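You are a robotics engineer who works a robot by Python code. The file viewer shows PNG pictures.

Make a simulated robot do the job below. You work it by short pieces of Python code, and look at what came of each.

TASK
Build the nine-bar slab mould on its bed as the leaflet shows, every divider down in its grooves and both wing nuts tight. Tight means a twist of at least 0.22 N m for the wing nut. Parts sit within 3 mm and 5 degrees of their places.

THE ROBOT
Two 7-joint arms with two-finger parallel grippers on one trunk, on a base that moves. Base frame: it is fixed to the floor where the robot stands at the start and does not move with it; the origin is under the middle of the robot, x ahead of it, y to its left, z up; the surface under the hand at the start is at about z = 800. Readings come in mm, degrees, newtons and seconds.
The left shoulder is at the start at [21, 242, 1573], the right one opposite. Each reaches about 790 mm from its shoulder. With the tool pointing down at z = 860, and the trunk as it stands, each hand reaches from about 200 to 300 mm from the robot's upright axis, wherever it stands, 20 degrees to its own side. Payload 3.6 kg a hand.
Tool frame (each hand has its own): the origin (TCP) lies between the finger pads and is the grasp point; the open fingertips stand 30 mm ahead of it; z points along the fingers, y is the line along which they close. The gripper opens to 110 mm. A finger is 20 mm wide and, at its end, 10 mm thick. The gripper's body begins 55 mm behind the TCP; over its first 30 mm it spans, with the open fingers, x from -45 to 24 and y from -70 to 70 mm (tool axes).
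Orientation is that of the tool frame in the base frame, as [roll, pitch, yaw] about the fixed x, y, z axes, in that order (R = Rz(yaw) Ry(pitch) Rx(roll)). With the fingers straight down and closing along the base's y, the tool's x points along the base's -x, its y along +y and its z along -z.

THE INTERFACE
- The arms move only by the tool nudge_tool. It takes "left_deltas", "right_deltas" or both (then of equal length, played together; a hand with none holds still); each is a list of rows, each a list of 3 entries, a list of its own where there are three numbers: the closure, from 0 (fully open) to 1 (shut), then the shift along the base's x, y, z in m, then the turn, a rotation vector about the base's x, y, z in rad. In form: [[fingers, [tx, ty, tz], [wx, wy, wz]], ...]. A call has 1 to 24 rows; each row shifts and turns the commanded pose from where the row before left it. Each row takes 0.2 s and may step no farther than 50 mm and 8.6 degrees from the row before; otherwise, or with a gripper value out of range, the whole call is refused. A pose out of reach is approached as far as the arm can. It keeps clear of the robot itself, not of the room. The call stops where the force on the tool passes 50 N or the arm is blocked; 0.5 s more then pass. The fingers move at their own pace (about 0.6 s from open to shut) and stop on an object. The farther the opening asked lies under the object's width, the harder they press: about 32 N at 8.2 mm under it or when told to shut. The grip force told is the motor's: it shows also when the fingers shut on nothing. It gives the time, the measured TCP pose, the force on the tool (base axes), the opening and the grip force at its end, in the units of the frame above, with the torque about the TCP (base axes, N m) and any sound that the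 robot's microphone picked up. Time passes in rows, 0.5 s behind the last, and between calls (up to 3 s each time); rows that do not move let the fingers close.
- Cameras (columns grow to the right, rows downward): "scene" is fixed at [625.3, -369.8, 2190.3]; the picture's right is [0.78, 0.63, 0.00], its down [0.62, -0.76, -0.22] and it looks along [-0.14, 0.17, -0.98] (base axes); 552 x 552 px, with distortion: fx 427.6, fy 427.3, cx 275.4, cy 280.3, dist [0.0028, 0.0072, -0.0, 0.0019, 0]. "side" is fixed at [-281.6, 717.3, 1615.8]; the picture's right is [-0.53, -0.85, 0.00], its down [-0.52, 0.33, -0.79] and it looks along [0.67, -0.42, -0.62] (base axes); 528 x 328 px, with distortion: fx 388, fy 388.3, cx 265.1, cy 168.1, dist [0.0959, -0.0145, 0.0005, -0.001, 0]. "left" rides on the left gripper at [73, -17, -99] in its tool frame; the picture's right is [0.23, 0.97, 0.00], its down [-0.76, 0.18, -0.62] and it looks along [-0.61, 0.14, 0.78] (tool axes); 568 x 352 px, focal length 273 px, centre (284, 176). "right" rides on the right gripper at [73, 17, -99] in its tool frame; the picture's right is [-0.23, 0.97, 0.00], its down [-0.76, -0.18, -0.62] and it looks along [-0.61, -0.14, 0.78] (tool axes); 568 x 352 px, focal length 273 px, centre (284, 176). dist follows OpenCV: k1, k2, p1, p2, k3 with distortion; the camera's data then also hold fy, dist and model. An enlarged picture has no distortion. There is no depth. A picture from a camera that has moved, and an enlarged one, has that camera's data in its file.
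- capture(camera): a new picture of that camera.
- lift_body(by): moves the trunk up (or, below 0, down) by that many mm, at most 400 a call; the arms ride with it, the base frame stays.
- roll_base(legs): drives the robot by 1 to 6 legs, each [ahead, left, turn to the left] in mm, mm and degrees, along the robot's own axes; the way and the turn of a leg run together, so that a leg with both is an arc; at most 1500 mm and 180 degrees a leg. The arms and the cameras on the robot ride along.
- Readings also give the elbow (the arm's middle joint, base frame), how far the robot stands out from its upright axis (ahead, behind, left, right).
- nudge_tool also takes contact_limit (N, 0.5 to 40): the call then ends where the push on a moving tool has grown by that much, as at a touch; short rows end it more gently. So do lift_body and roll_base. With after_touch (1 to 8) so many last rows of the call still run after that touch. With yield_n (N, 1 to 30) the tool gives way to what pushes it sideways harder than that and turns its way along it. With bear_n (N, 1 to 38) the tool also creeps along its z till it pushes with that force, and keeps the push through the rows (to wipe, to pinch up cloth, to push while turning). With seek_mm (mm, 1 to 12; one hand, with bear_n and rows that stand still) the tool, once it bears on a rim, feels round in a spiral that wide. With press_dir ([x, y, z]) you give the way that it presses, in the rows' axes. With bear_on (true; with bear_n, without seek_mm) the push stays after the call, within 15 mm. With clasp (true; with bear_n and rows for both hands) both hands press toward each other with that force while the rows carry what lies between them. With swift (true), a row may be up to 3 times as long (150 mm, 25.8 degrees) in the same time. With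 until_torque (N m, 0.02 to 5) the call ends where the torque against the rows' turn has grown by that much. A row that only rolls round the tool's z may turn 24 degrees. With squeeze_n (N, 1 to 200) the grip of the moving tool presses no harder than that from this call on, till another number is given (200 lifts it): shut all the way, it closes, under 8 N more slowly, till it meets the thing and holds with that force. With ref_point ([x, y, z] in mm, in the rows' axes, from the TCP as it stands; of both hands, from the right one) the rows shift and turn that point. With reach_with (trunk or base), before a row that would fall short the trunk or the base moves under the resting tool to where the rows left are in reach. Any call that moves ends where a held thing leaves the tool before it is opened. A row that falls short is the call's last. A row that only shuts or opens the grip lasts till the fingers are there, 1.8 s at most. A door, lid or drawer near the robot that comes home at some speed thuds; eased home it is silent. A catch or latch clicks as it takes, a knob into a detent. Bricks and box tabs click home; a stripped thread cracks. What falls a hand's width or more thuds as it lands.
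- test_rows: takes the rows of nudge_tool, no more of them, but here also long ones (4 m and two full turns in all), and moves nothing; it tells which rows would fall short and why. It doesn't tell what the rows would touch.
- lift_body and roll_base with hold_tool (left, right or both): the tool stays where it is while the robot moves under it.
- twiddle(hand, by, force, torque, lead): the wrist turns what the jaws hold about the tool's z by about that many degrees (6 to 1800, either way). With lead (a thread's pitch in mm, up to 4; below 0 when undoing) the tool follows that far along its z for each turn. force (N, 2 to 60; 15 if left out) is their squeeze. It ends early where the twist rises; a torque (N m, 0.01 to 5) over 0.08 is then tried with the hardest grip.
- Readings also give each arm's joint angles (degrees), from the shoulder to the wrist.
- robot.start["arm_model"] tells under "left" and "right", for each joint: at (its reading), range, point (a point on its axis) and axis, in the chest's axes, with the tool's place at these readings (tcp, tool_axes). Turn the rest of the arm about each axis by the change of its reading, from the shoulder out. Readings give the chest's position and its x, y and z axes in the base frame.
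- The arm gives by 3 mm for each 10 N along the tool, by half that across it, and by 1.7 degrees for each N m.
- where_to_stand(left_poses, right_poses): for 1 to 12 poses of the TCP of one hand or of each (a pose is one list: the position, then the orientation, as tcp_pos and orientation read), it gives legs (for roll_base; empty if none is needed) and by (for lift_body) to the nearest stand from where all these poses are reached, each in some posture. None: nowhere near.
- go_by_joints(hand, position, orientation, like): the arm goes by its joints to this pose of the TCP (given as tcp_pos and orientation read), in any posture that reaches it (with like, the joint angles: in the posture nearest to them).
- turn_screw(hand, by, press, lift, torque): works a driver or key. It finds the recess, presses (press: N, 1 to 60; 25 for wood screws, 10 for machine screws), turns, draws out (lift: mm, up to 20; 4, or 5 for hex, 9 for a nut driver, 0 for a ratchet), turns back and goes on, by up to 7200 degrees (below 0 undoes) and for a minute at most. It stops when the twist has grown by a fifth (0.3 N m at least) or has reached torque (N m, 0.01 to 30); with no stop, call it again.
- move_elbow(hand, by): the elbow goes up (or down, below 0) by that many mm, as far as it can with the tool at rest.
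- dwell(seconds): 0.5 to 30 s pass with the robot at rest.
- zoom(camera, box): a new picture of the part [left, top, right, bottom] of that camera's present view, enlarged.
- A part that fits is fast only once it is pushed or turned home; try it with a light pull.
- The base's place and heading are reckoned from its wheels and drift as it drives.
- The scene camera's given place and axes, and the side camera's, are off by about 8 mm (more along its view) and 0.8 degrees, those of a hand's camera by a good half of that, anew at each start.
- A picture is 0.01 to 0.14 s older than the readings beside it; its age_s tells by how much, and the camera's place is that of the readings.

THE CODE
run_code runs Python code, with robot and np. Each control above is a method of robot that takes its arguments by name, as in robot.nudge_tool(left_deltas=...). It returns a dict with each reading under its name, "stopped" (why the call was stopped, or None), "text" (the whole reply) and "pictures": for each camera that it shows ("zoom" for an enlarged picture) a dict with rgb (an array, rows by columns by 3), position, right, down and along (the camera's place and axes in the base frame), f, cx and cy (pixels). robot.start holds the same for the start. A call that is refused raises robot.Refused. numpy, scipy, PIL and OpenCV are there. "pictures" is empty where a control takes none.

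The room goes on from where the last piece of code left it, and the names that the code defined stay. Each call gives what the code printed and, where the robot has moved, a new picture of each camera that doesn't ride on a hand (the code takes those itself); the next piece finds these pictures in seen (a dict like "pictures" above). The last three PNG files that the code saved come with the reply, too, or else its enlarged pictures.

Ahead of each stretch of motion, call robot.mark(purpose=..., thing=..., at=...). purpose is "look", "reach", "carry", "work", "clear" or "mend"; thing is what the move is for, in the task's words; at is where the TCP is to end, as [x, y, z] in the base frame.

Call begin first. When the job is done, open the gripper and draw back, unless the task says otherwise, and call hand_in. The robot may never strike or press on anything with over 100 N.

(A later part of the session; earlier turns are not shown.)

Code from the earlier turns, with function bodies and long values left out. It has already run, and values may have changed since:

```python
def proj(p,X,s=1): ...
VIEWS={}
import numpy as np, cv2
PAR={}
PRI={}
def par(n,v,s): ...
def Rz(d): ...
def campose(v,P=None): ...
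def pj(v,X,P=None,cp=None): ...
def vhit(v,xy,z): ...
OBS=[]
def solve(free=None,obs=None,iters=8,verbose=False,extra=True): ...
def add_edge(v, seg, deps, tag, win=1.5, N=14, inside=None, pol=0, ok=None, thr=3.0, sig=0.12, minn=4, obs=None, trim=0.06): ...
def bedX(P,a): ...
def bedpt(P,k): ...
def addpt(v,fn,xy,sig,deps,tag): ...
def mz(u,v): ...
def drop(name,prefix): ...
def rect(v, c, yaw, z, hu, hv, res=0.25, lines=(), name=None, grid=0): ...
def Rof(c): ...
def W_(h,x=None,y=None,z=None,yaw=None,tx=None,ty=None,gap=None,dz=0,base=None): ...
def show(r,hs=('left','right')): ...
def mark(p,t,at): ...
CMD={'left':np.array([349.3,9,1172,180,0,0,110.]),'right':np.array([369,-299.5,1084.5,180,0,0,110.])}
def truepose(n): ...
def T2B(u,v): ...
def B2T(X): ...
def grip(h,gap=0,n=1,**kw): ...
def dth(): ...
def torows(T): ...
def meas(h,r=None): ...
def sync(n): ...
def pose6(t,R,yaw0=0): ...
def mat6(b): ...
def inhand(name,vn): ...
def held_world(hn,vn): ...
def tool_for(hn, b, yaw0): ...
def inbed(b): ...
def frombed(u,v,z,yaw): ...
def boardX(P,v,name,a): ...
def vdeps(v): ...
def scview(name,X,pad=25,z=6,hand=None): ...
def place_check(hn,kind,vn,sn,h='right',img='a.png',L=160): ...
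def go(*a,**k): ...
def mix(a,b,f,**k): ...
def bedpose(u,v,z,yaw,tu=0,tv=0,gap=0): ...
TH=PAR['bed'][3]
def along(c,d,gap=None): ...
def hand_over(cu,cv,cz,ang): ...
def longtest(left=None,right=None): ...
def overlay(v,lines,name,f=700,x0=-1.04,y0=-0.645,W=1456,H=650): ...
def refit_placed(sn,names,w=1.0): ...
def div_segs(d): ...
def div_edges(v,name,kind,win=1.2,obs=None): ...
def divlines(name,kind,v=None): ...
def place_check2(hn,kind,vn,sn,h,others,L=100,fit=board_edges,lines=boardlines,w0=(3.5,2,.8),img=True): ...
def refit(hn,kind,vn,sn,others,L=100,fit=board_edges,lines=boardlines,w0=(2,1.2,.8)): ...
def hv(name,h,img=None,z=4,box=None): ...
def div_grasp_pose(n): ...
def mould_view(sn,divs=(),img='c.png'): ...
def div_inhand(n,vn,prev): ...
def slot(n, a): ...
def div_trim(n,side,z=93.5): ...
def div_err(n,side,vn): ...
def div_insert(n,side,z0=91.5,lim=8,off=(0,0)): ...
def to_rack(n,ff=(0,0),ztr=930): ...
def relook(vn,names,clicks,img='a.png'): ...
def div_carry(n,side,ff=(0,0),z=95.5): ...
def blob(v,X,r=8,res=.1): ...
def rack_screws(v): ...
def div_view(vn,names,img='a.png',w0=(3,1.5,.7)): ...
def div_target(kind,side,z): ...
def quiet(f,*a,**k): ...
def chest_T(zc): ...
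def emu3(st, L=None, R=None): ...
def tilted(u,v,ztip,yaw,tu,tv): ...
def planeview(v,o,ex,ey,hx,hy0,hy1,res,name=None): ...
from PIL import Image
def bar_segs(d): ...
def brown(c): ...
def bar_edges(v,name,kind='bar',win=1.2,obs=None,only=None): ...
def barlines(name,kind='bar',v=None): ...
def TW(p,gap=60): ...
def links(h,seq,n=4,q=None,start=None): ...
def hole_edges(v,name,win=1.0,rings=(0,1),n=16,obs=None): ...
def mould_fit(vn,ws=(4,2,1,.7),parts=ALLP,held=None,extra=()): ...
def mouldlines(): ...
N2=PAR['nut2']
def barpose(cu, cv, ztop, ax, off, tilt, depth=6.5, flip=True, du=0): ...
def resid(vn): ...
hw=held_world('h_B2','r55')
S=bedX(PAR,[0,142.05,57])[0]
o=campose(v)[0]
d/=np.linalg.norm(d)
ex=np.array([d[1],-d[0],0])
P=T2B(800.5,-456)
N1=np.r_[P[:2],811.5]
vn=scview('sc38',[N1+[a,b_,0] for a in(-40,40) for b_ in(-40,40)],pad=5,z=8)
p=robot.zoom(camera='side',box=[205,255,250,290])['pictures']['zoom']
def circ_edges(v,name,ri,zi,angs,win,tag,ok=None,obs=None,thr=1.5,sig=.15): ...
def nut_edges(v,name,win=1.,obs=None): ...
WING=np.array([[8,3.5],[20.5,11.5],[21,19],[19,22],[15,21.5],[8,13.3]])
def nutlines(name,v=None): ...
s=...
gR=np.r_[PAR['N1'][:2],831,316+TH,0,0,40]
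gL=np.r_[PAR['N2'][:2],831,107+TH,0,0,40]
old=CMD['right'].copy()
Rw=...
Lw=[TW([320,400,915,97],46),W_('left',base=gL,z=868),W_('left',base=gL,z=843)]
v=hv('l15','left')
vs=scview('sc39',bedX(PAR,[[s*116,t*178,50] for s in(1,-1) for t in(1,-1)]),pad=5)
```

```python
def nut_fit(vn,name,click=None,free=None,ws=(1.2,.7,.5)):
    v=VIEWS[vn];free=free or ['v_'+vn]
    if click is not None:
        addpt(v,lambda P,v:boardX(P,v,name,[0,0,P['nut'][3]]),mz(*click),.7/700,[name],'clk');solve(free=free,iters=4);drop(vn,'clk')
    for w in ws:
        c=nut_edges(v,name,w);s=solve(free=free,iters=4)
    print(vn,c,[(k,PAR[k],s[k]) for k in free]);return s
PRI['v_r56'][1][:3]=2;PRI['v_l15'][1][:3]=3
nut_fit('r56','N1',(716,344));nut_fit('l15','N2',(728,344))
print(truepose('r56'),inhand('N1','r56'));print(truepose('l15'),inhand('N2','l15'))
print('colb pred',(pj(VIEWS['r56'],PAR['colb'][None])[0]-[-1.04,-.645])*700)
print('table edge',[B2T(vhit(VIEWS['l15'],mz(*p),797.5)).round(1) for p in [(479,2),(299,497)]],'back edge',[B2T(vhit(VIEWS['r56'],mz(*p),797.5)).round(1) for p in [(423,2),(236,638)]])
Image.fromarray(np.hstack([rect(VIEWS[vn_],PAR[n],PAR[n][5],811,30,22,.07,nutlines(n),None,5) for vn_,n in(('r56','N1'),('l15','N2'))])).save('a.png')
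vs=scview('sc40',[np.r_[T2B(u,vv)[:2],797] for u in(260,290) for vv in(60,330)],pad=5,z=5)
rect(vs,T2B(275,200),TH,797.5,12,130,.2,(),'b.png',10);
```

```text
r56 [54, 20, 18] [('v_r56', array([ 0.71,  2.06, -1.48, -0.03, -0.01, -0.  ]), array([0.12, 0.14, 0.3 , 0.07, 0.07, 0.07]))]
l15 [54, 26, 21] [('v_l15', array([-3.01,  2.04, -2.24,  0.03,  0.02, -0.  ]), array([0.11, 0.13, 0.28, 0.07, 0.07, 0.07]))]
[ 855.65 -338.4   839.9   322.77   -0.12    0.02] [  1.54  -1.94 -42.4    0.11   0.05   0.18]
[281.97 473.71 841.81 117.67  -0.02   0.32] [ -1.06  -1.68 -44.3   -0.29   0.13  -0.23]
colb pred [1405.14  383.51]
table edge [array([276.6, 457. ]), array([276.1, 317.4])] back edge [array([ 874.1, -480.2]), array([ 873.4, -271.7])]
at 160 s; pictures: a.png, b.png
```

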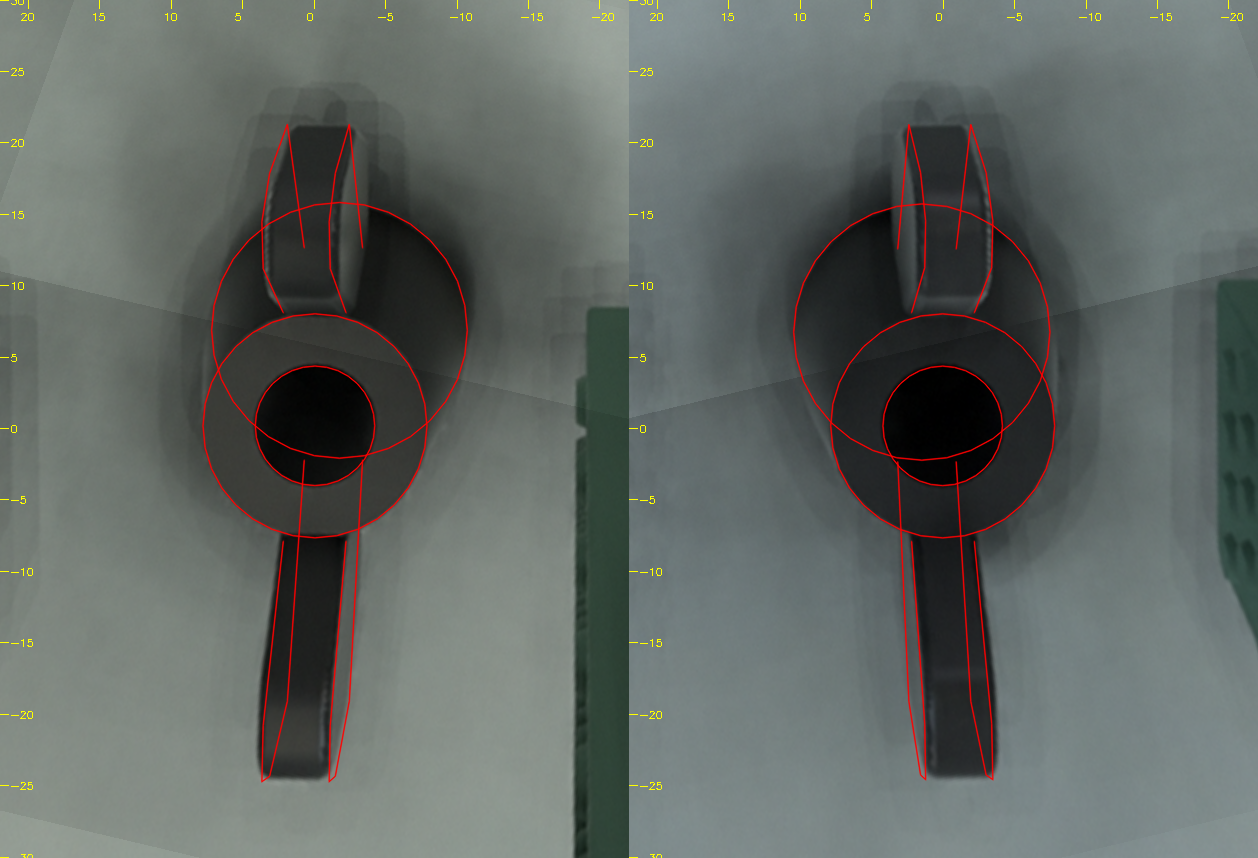

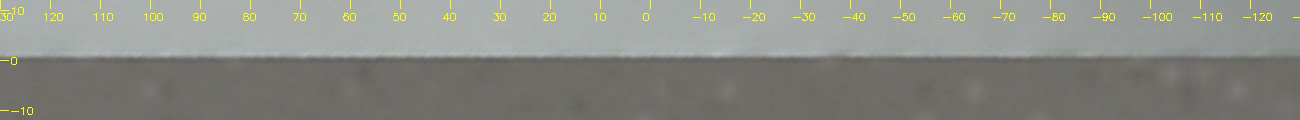

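```python
sync('r56');sync('l15')
gR[2]=831.2;gL[2]=831.2;gR[6]=gL[6]=32
r=go(left=[gL],right=[gR],vmax=5,smooth=False,contact_limit=8)
for vn,h,n in(('r57','right','N1'),('l16','left','N2')):
    hv(vn,h);PRI['v_'+vn][1][:3]=2;nut_fit(vn,n,ws=(2.5,1.5,.7,.5));print(inhand(n,vn))
Image.fromarray(np.hstack([rect(VIEWS[vn_],PAR[n],PAR[n][5],811,30,22,.07,nutlines(n),None,5) for vn_,n in(('r57','N1'),('l16','N2'))])).save('a.png')
```

```text
sync r56 [ 855.65 -338.4   839.9   322.77   -0.12    0.02] moved by [-0.04  2.56 -1.1  -0.18 -0.12  0.02]
sync l15 [281.97 473.71 841.81 117.67  -0.02   0.32] moved by [-1.73  0.17 -1.19  0.23 -0.02  0.32]
t 161.2 stopped: None {"left joints allow a turn about the tool's z of": [100.0, -280.0], "right joints allow a turn about the tool's z of": [180.0, -170.0]}
  left [284.51 472.26 832.8  117.4   -0.17  -0.32] cmd [283.7  473.53 831.2  117.44   0.     0.  ] F [0.8, -1.1, -0.1] T [0.01, 0.02, 0.0] gap 31.6 grip 0.0 
     q [ 47.  22. -39.  45.  69. -93. -72.] elbow [72.2, 289.2, 1101.2]
  right [ 853.56 -342.3   832.4   322.7    -0.14   -0.02] cmd [ 855.69 -340.96  831.2   322.94    0.      0.  ] F [0.6, -1.0, 0.5] T [-0.01, 0.0, 0.01] gap 31.9 grip 0.0 
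     q [ 34.  31.  53.  41. 142.  99.  -4.] elbow [574.6, -292.9, 1086.1]
r57 cam-implied minus reading (tool axes) [ 0.9   1.29 -0.96] [ 0.   -0.09 -0.1 ]
r57 [54, 22, 18] [('v_r57', array([ 0.67,  1.81, -1.25, -0.04, -0.  , -0.  ]), array([0.11, 0.14, 0.28, 0.07, 0.07, 0.07]))]
[  0.94   1.22 -34.13   0.13   0.08   0.19]
l16 cam-implied minus reading (tool axes) [-0.51  0.32  0.75] [ 0.   -0.    0.01]
l16 [54, 17, 24] [('v_l16', array([-3.16,  1.86, -1.44,  0.02,  0.03,  0.  ]), array([0.11, 0.14, 0.27, 0.07, 0.07, 0.07]))]
[ -1.19  -0.36 -33.5    0.18  -0.27   0.04]
at 161 s; pictures: scene, side, a.png
```

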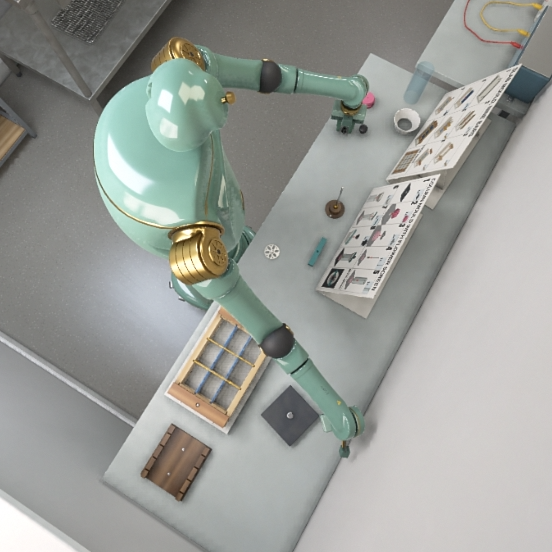

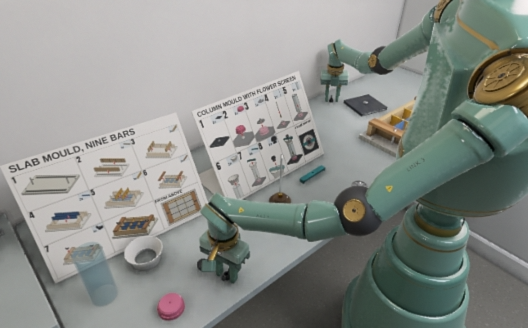

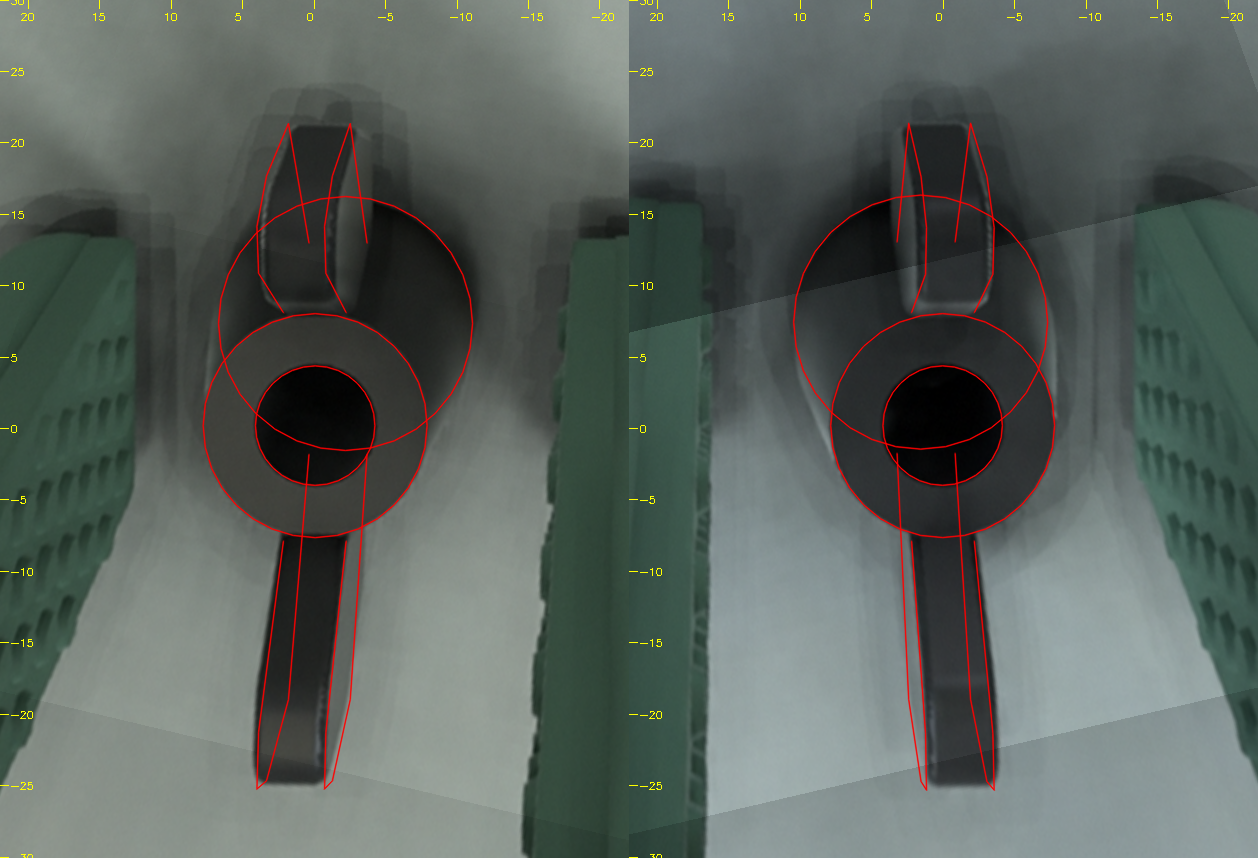

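```python
sync('r57');sync('l16')
CMD['left'][6]=CMD['right'][6]=0
r=robot.nudge_tool(left_deltas=[[1,[0,0,0],[0,0,0]]],right_deltas=[[1,[0,0,0],[0,0,0]]]);show(r)
for vn,pv,h,n in(('r58','r57','right','N1'),('l17','l16','left','N2')):
    v=hv(vn,h);ih=inhand(n,pv);ih[1]=0;par('h_'+n,ih,[1.5,1,.3,1.5,3,1e-6]);nut_fit(vn,'h_'+n,free=['h_'+n],ws=(1.5,.7,.5))
def nutview(vn,hn):
    v=VIEWS[vn];hw=held_world(hn,vn);return rect(v,hw,hw[5],hw[2]+13.2,30,22,.07,nutlines(hn,v),None,5)
Image.fromarray(np.hstack([nutview('r58','h_N1'),nutview('l17','h_N2')])).save('a.png')
for y0 in(400,410,420):
    seq=[W_('right',z=880),TW([700,-520,935,345],0),TW([500,-625,938,y0-10],0),TW([420.4,-638,920,y0],0),TW([420.4,-638,911,y0],0)]+[TW([420.4,-638,911,y0-d],0) for d in(90,180,270,330,360)]
    print(y0);longtest(right=seq)
```

```text
sync r57 [ 854.21 -341.28  831.63  322.76   -0.15    0.01] moved by [-1.48 -0.32  0.43 -0.19 -0.15  0.01]
sync l16 [282.67 474.52 830.99 117.4   -0.16  -0.28] moved by [-1.04  0.98 -0.21 -0.04 -0.16 -0.28]
t 162.2 stopped: None {"left joints allow a turn about the tool's z of": [100.0, -280.0], "right joints allow a turn about the tool's z of": [180.0, -170.0]}
  left [284.91 472.66 832.5  117.4   -0.17  -0.32] cmd [282.67 474.52 830.99 117.4   -0.16  -0.28] F [-0.2, 0.3, 0.1] T [-0.02, -0.01, 0.02] gap 18.5 grip 32.6 
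     q [ 48.  22. -39.  45.  69. -93. -73.] elbow [76.6, 285.9, 1104.2]
  right [ 853.36 -342.5   832.    322.8     0.28    0.04] cmd [ 854.21 -341.28  831.63  322.76   -0.15    0.01] F [-0.3, -0.1, -0.6] T [0.01, -0.01, -0.02] gap 18.8 grip 32.2 
     q [ 34.  31.  53.  41. 142.  99.  -4.] elbow [575.8, -295.5, 1091.7]
r58 cam-implied minus reading (tool axes) [-0.17  1.02 -0.69] [-0.04 -0.07  0.02]
r58 [54, 5, 15] [('h_N1', array([  0.59,   0.16, -33.69,   0.76,   1.11,   0.19]), array([0.19, 0.16, 0.23, 0.74, 0.56, 0.  ]))]
l17 cam-implied minus reading (tool axes) [-0.63  0.35  0.77] [0.02 0.   0.  ]
l17 [54, 11, 23] [('h_N2', array([ -1.7 ,   0.02, -33.03,  -1.19,   0.6 ,   0.04]), array([0.14, 0.09, 0.21, 0.45, 0.4 , 0.  ]))]
400
every row is in reach
410
every row is in reach
420
every row is in reach
at 162 s; pictures: scene, side, a.png
```

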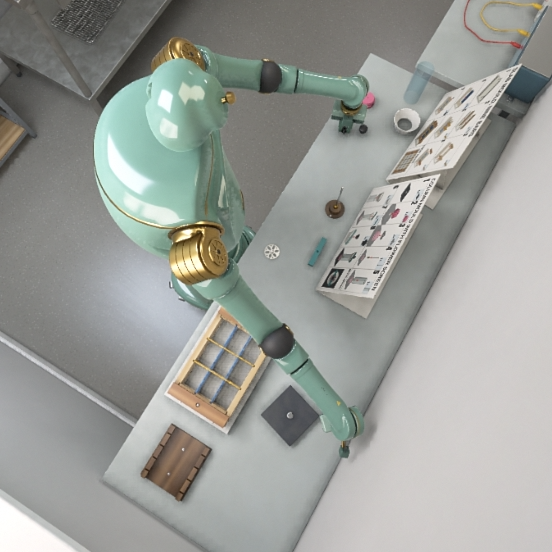

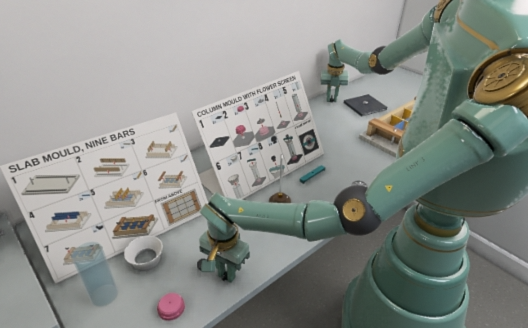

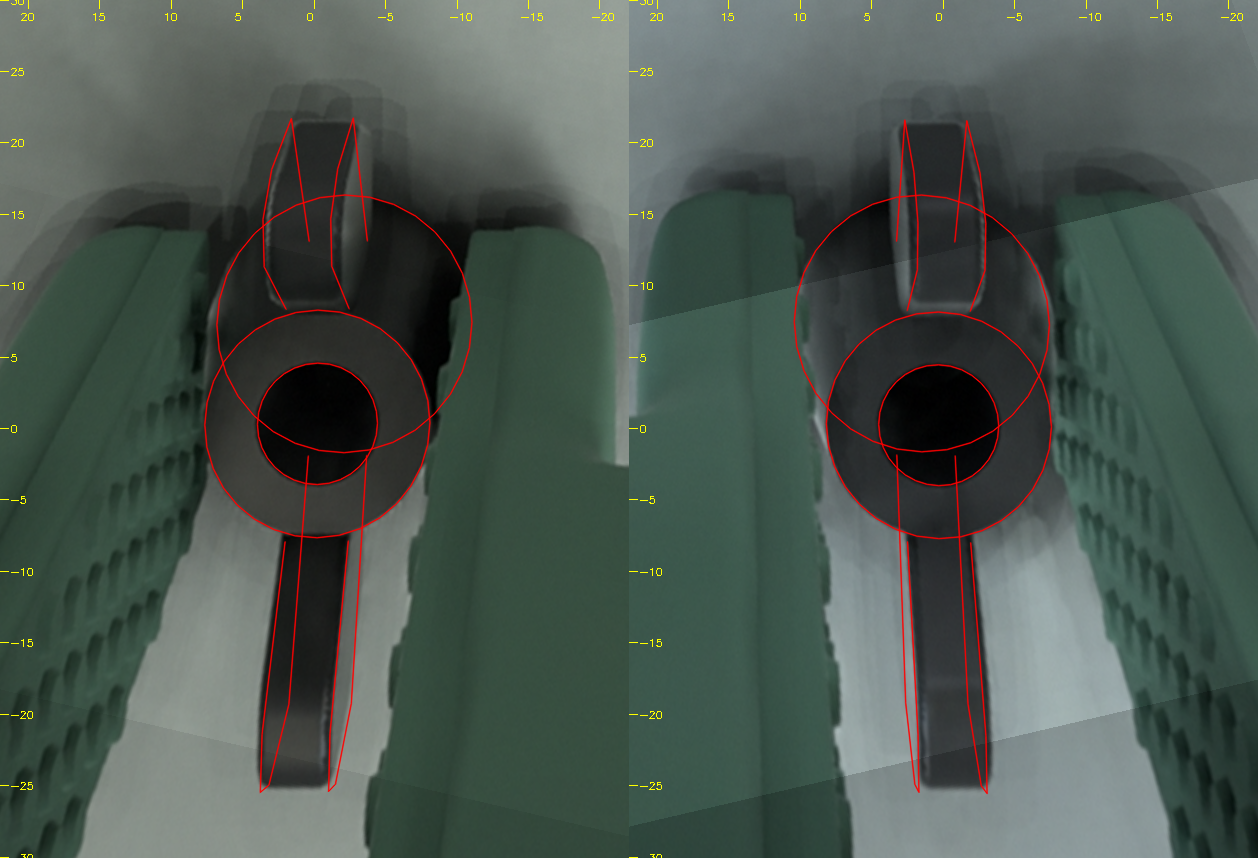

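```python
for hn,z in(('h_N1',-34.1),('h_N2',-33.5)):
    PRI[hn][0][2]=z;PRI[hn][1][2]=.2;PRI[hn][1][3:5]=[.4,.4];PRI[hn][0][3:5]=0
nut_fit('r58','h_N1',free=['h_N1'],ws=(.5,));nut_fit('l17','h_N2',free=['h_N2'],ws=(.5,))
def nutpose(hn,side,z,yaw):
    b_=PAR[hn].copy();PAR[hn][3:6]=0
    c=tool_for(hn,frombed(0,side*142.05,z,yaw),yaw+TH);PAR[hn][:]=b_;c[6]=0;return c
tg=nutpose('h_N1',-1,64.8+5,400);print(tg)
Rw=[W_('right',z=875),TW([700,-510,932,345],0),TW([500,-622,938,390],0),W_('right',base=tg,z=934),tg]
Lw=[W_('left',z=880),TW([300,375,935,135],0),TW([215,275,945,185],0)]
mark('carry','wing nut',np.r_[tg[:2],912])
r=go(left=Lw,right=Rw,vmax=42)
v=hv('r59','right');PRI['v_r59'][1][:3]=3
overlay(v,nutlines('h_N1',v)+mouldlines()+barlines('pB1'),'a.png')
```

```text
r58 [54, 8, 15] [('h_N1', array([  0.59,   0.1 , -33.88,   0.32,   0.53,   0.19]), array([0.12, 0.08, 0.17, 0.34, 0.3 , 0.  ]))]
l17 [54, 11, 23] [('h_N2', array([ -1.78,   0.11, -33.25,  -0.57,   0.33,   0.04]), array([0.11, 0.07, 0.17, 0.31, 0.28, 0.  ]))]
[ 503.93 -574.2   918.64  407.94    0.      0.      0.  ]
t 165.7 stopped: None {"left joints allow a turn about the tool's z of": [230.0, -110.0], "right joints allow a turn about the tool's z of": [340.0, -40.0]}
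  left [178.72 298.25 945.6  192.5    0.27   0.16] cmd [174.94 302.07 945.   192.94   0.     0.  ] F [0.0, -0.1, 0.3] T [-0.01, 0.0, 0.0] gap 18.5 grip 31.8 
     q [  22.   50.  -37.  122.   94. -123.   57.] elbow [-109.4, 280.1, 1110.6]
  right [ 504.58 -574.83  920.6   408.1     0.04    0.5 ] cmd [ 503.93 -574.2   918.64  407.94    0.      0.  ] F [0.3, 1.0, -0.2] T [0.02, 0.01, 0.0] gap 18.8 grip 31.9 
     q [ -26.    3.   90.  110.  155.  144. -136.] elbow [272.5, -415.7, 1031.3]
r59 cam-implied minus reading (tool axes) [ 0.04 -0.19 -0.14] [-0.2   0.08 -0.  ]
at 166 s; pictures: scene, side, a.png
```

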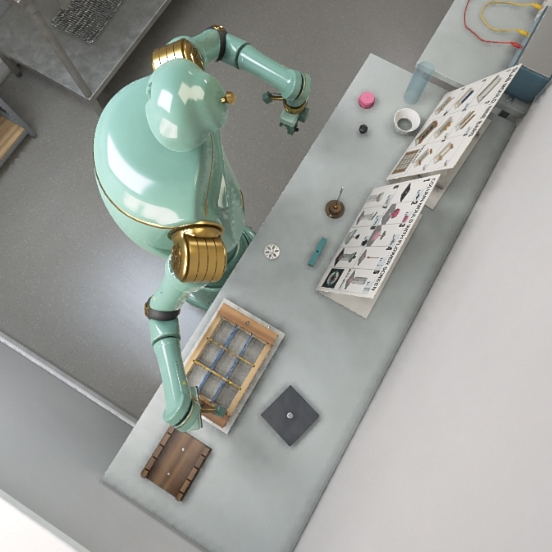

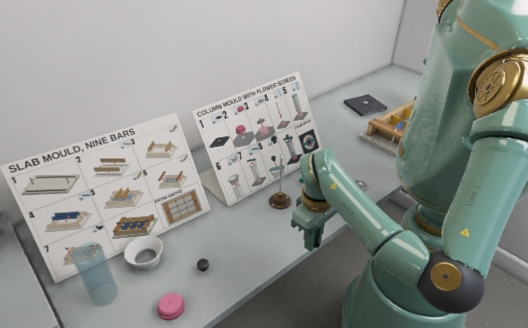

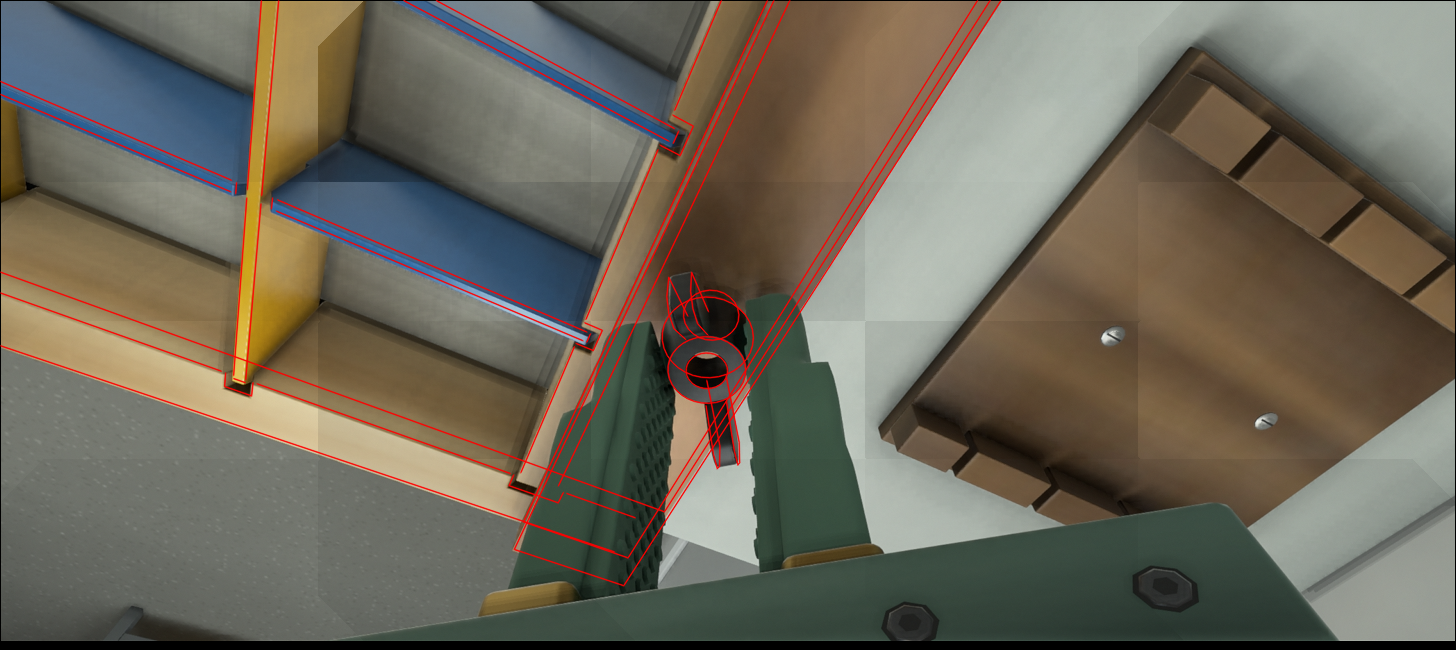

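```python
s=mould_fit('r59',ws=(2.5,1.5,1,.7));resid('r59');print(PAR['v_r59'],s['v_r59'])
v=VIEWS['r59']
def nut_only(vn,hn,ws=(.7,.5)):
    v=VIEWS[vn]
    for w in ws:
        c=nut_edges(v,hn,w);s=solve(free=[hn],obs=[o for o in OBS if o['view'] is v],iters=4)
    return c,s[hn]
print(nut_only('r59','h_N1'),PAR['h_N1'])
hw=held_world('h_N1','r59');print('nut in bed',inbed(hw),'tool',inbed(np.r_[truepose('r59')[:3],truepose('r59')[4:6],truepose('r59')[3]]))
Image.fromarray(nutview('r59','h_N1')).save('a.png')
print(bedpt(PAR,'tNR'),bedpt(PAR,'tNL'))
def rollrows(h,deg,step=23.9,gap=None):
    n=int(np.ceil(abs(deg)/step));g=CMD[h][6] if gap is None else gap
    return [[1-g/110,[0,0,0],[0,0,float(np.radians(deg/n))]]]*n
print(robot.test_rows(right_deltas=rollrows('right',-300))['text'])
```

```text
pA:back0 0.04(11) pA:nf0 -0.07(4) pA:nb0 0.02(5) pA:nf1 -0.02(5) pA:na1 -0.07(5) pA:nb1 -0.03(5) pR:nf0 -0.04(4) pR:na0 -0.06(5) pR:nb0 0.20(5) pR:nf1 0.11(5) pR:na1 -0.12(5) pR:nb1 0.21(5) q1:p2 0.10(8) q1:m2 0.21(9) q1:eb2 -0.01(4) q2:m1 0.07(7) q2:eb1 0.21(4) q2:p2 0.07(10) q2:m2 0.16(10) q2:ea2 0.31(4) q2:eb2 -0.07(4) q4:p0 0.05(12) q4:m0 0.05(10) q4:ea0 -0.08(4) q4:p1 0.04(9) q4:m1 0.10(9)
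[ 1.8   1.17 -0.87  0.04  0.06  0.15] [0.06 0.08 0.13 0.05 0.05 0.03]
([44, 19, 17], array([0.11, 0.05, 0.17, 0.25, 0.31, 0.  ])) [  0.62   0.23 -34.03   0.65   0.29   0.19]
nut in bed [   2.13 -141.58   70.81    0.41    1.09   40.49] tool [   2.07 -142.23  104.84    0.11    0.45  400.31]
[[ 504.25 -573.7   879.59]] [[ 464.99 -292.31  879.59]]
every row is in reach
at 166 s; pictures: scene, side, a.png
```

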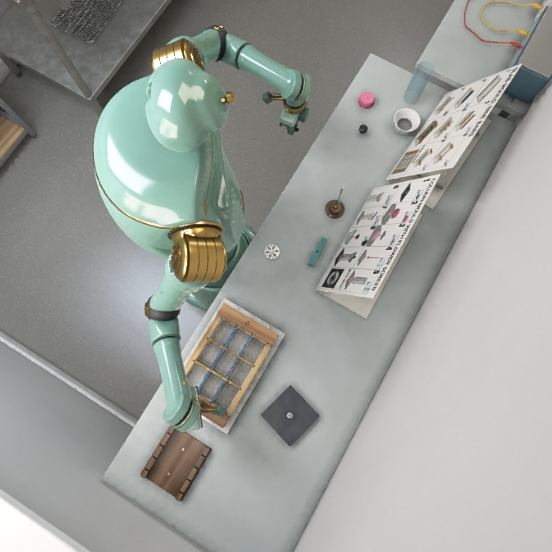

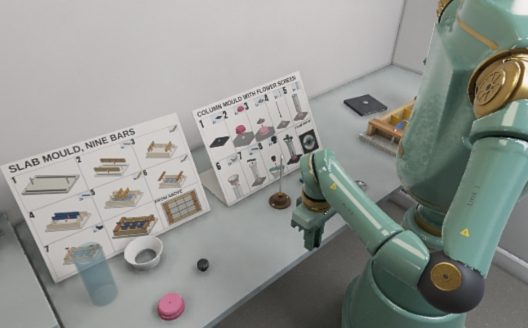

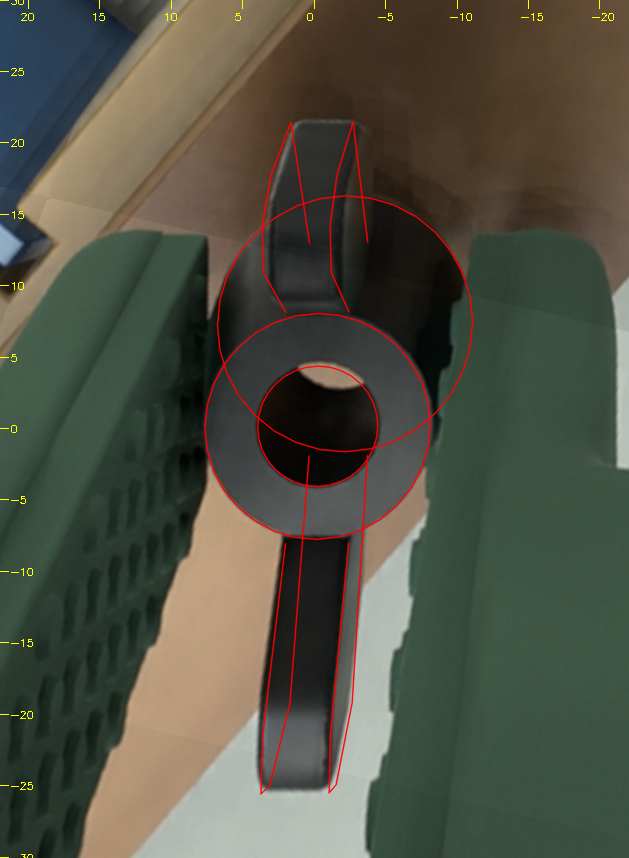

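```python
def nutcheck(vn,h,hn,ws=(2,1.2,.7),img=None):
    v=hv(vn,h);PRI['v_'+vn][1][:3]=2;s=mould_fit(vn,ws=ws)
    if hn: nut_only(vn,hn);hw=held_world(hn,vn);print('in hand',PAR[hn],'nut in bed',inbed(hw))
    tp=truepose(vn);print('tool in bed',inbed(np.r_[tp[:3],tp[4:6],tp[3]]),'sd',s['v_'+vn][:3])
    if img: overlay(v,(nutlines(hn,v) if hn else [])+mouldlines(),img)
sync('r59')
tg=nutpose('h_N1',-1,64.8+2.3,400)
r=go(right=[tg],vmax=3,smooth=False,contact_limit=4)
nutcheck('r60','right','h_N1')
```

```text
sync r59 [ 506.32 -573.58  919.8   408.25    0.05    0.46] moved by [2.39 0.62 1.16 0.31 0.05 0.46]
t 166.7 stopped: None {"right joints allow a turn about the tool's z of": [360.0, -40.0]}
  right [ 500.58 -576.63  916.    407.5    -0.22    0.06] cmd [ 504.   -574.31  916.1   407.94    0.      0.  ] F [0.5, -0.2, -1.5] T [0.01, 0.01, -0.02] gap 18.8 grip 32.0 
     q [ -25.    2.   91.  110.  155.  143. -136.] elbow [275.5, -412.7, 1029.0]
r60 cam-implied minus reading (tool axes) [ 0.68  0.2  -0.78] [-0.05  0.03 -0.1 ]
in hand [  0.62   0.17 -34.03   0.4    0.31   0.19] nut in bed [  -1.75 -142.73   66.85   -0.05    0.61   39.93]
tool in bed [  -2.05 -143.16  100.88   -0.16    0.12  399.74] sd [0.06 0.07 0.13]
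at 167 s; pictures: scene, side, 2019_zoom.png, 2020_zoom.png, 2021_zoom.png
```

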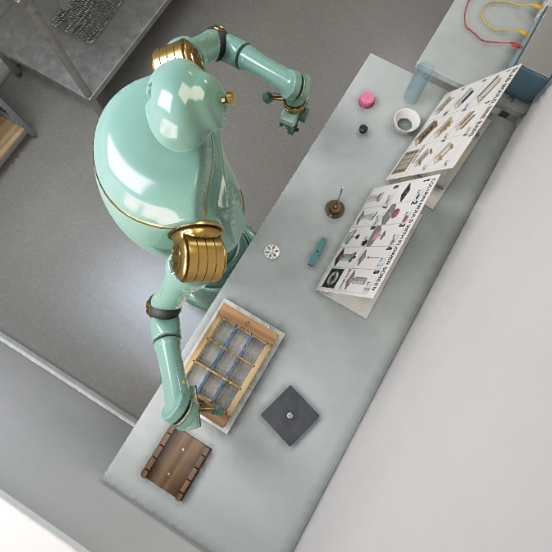

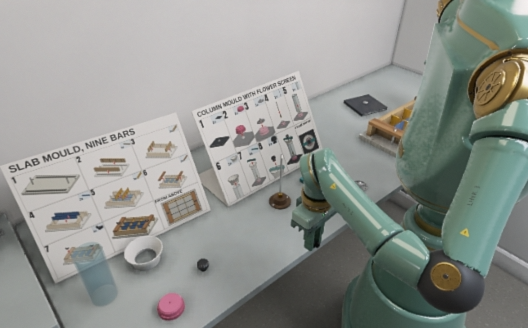

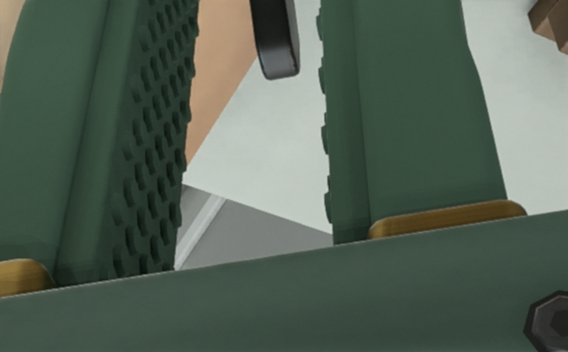

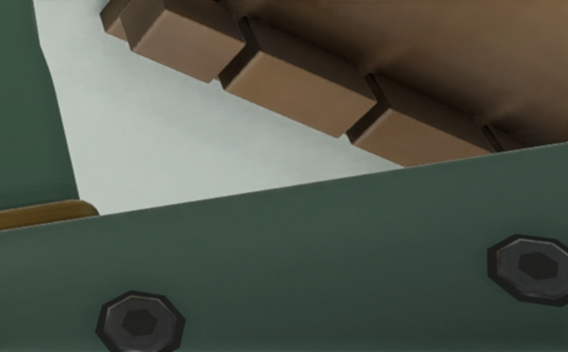

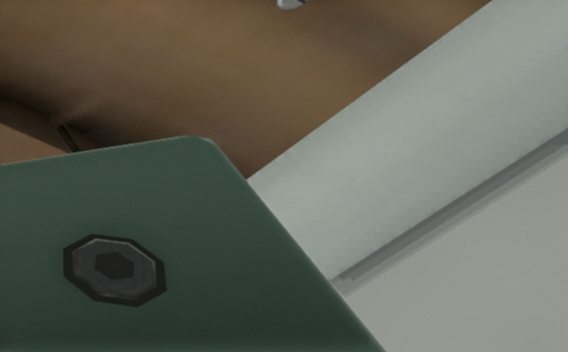

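```python
def blend(vn,k=.5):
    h=VIEWS[vn]['cam'];CMD[h][:6]+=k*(truepose(vn)-CMD[h][:6])
blend('r60',.55)
t1=nutpose('h_N1',-1,64.8+1,400);t2=nutpose('h_N1',-1,64.8-4.2,400)
print(t1-CMD['right'])
r=go(right=[t1,t2],vmax=1.5,smooth=False,contact_limit=4)
nutcheck('r61','right','h_N1')
Image.fromarray(nutview('r61','h_N1')).save('a.png')
```

```text
[ 0.85  0.46 -1.17  0.14  0.1  -0.05  0.  ]
t 168.2 stopped: stopped in row 5 (right hand): the force on the tool changed by as much as was asked; the commanded pose now lies on the row's line, as far along as the tool got {"right joints allow a turn about the tool's z of": [360.0, -40.0], 'stopped in row 5 (right hand)': "the force on the tool changed by as much as was asked; the commanded pose now lies on the row's line, as far along as the tool got"}
  right [ 501.78 -576.43  911.9   407.8    -0.07   -0.07] cmd [ 503.96 -574.27  909.59  407.94    0.      0.  ] F [2.8, 1.7, 0.6] T [0.05, -0.06, 0.02] gap 18.7 grip 32.1 
     q [ -24.    2.   91.  109.  155.  142. -137.] elbow [275.8, -409.4, 1028.1]
r61 cam-implied minus reading (tool axes) [ 1.    0.61 -0.71] [ 0.06 -0.02 -0.03]
in hand [  1.38   0.23 -33.92   0.14   0.54   0.19] nut in bed [   0.68 -142.07   62.58   -0.21    0.5    40.22]
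tool in bed [  -0.23 -143.15   96.49    0.03   -0.01  400.03] sd [0.06 0.07 0.13]
at 168 s; pictures: scene, side, a.png
```

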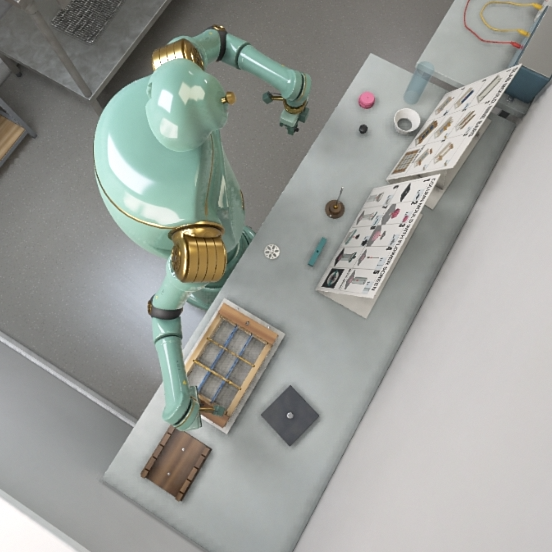

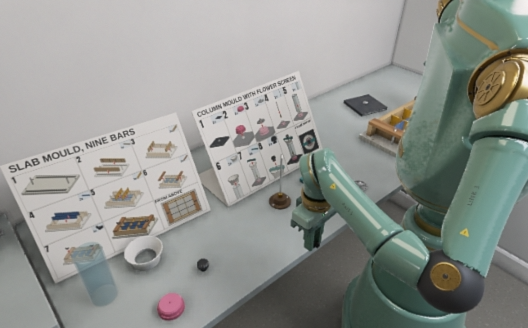

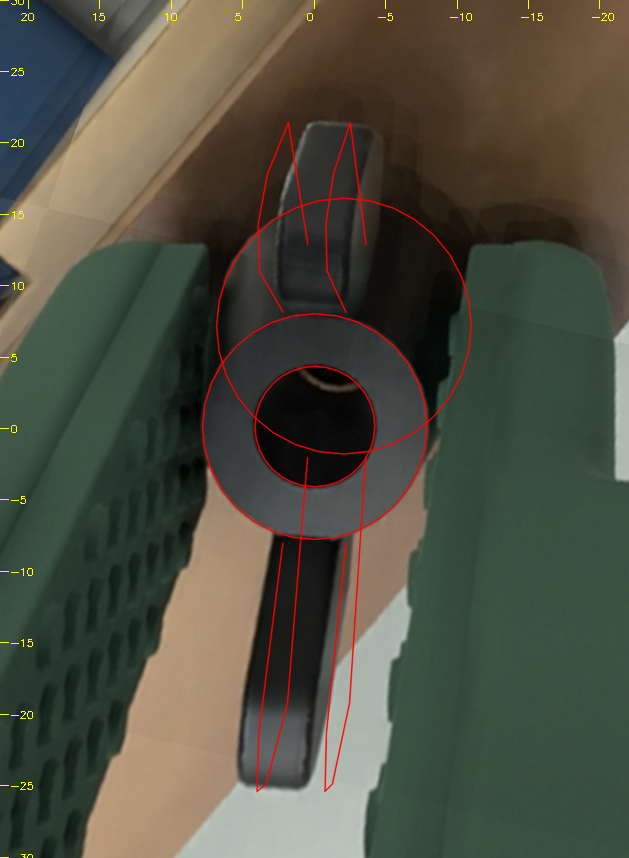

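```python
sync('r61')
def roll(h,deg,step=23.9,pre=(),post=(),gap=None,**kw):
    rows=list(pre)+rollrows(h,deg,step,gap)+list(post)
    r=robot.nudge_tool(**{h+'_deltas':rows},**kw)
    if r['stopped']:
        m=meas(h,r);CMD[h][:6]=m[:6]
    else: CMD[h][3]+=np.degrees(sum(x[2][2] for x in rows));CMD[h][:3]+=Rz(dth())@np.sum([x[1] for x in rows],0)*1000
    CMD[h][6]=110*(1-rows[-1][0]);show(r,(h,));return r
ref=Rz(CMD['right'][3]-dth())@[1.25,.2,0]
mark('work','wing nut',CMD['right'][:3]-[0,0,5])
try:
    r=roll('right',-300,15,bear_n=4,until_torque=.2,ref_point=[float(x) for x in ref])
except robot.Refused as e:
    print('refused',e);raise SystemExit
print(r['text'][-700:])
v=hv('r62','right');overlay(v,nutlines('h_N1',v)+mouldlines(),'a.png')
```

```text
sync r61 [ 504.17 -574.81  911.46  407.97    0.03   -0.  ] moved by [ 2.39  1.61 -0.44  0.17  0.1   0.07]
t 172.7 stopped: None {"right joints allow a turn about the tool's z of": [60.0, -340.0]}
  right [ 504.78 -576.53  910.1   107.7    -0.13   -0.25] cmd [ 504.17 -574.81  911.46  107.97    0.03   -0.  ] F [4.6, 0.8, 3.2] T [0.05, -0.15, -0.01] gap 18.7 grip 31.5 
     q [ 28.  21. 126. 109.  95. 137. 105.] elbow [510.2, -296.9, 1038.3]
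les: [22.3, 50.4, -37.2, 121.8, 94.5, -123.4, 56.8]
left_elbow: [-109.4, 280.1, 1110.6]
right_tcp_pos: [504.3, -578.1, 910.1]
right_orientation: [179.8, 0.2, 107.7]
right_force: [4.6, 0.8, 3.2]
right_torque: [0.05, -0.15, -0.01]
right_finger_gap: 18.7
right_grasp_force: 31.5
right_joint angles: [27.6, 21.2, 126.4, 109.1, 95.0, 137.3, 105.2]
right_elbow: [510.2, -296.9, 1038.3]
right joints allow a turn about the tool's z of: [60.0, -340.0]
trunk travel left (down, up): [-417.0, 346.0]
robot x, y, heading: [138.7, -138.2, 46.4]
stands out: [396.0, 310.0, 548.0, 618.0]
chest position: [156.7, -123.4, 1301.9]
chest axes: [[0.6861, 0.7247, -0.064], [-0.7262, 0.6875, 0.0], [0.044, 0.0464, 0.998]]
r62 cam-implied minus reading (tool axes) [ 0.01 -0.82 -1.56] [-0.1   0.09  0.03]
at 173 s; pictures: scene, side, a.png
```

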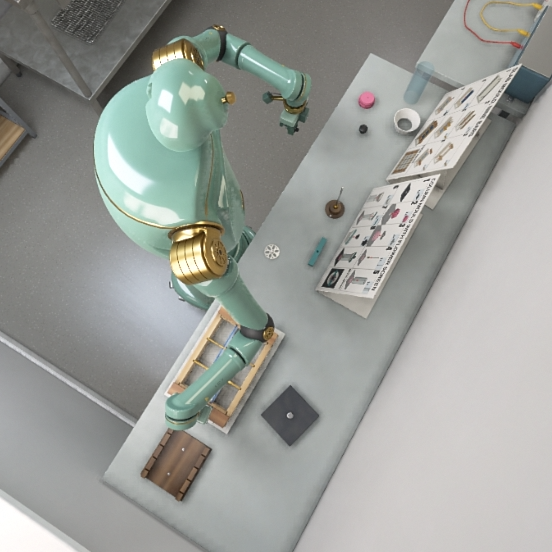

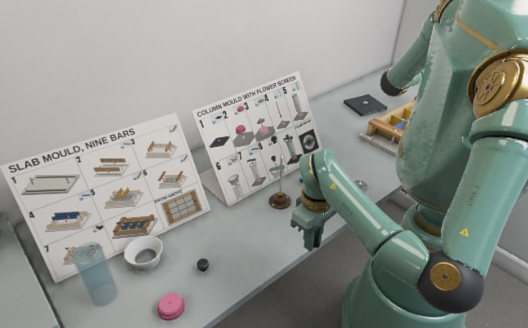

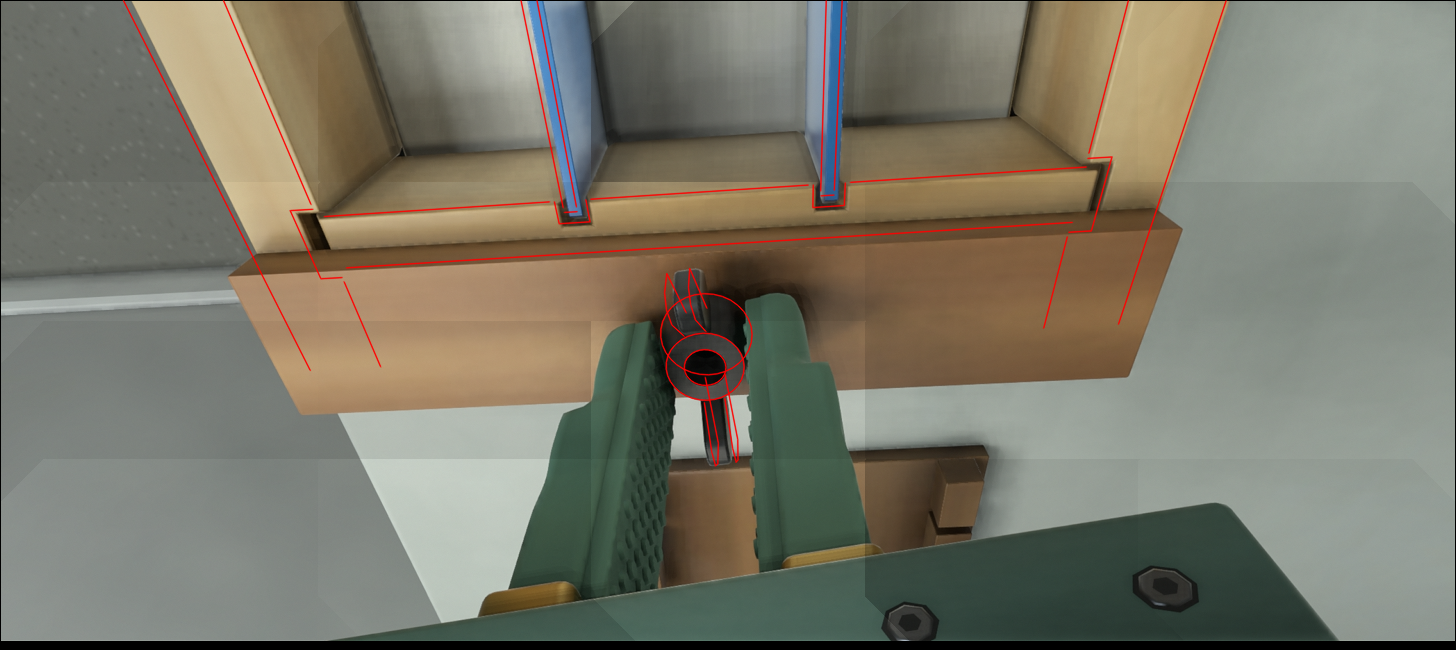

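```python
PRI['v_r62'][1][:3]=2.5
s=mould_fit('r62',ws=(3,2,1.2,.7));resid('r62');nut_only('r62','h_N1');hw=held_world('h_N1','r62');print('in hand',PAR['h_N1'],'nut in bed',inbed(hw))
tp=truepose('r62');print('tool in bed',inbed(np.r_[tp[:3],tp[4:6],tp[3]]),'sd',s['v_r62'][:3])
v=VIEWS['r62']
for w in(2,1,.7): bar_edges(v,'pB1','bar',w);solve(free=['pB1'],iters=3)
print('bar',inbed(PAR['pB1']))
Image.fromarray(nutview('r62','h_N1')).save('a.png')
hv('l18','left','b.png');
```

```text
pA:back0 0.12(4) pA:nf0 0.13(3) pA:nb0 0.05(5) pB:nf3 0.10(4) pB:na3 -0.01(5) pB:nb3 -0.34(5) pR:nf0 0.02(5) pR:na0 -0.12(5) pR:nb0 0.23(4) pR:nf1 -0.03(5) pR:na1 -0.21(5) pR:nb1 0.37(5) q1:p2 -0.21(5) q1:eb2 -0.17(4) q2:p2 0.08(5) q2:m2 0.15(6) q2:eb2 -0.12(4)
in hand [  1.33   0.22 -33.86   0.22   0.44   0.19] nut in bed [   0.32 -141.88   61.9    -0.56   -0.06   99.95]
tool in bed [   0.64 -143.1    95.76   -0.09   -0.2    99.77] sd [0.06 0.08 0.1 ]
bar [  -0.09 -143.04   56.76   -0.53    0.36   -0.51]
l18 cam-implied minus reading (tool axes) [ 1.75  0.13 -0.28] [-0.02  0.19  0.1 ]
at 173 s; pictures: a.png, b.png
```

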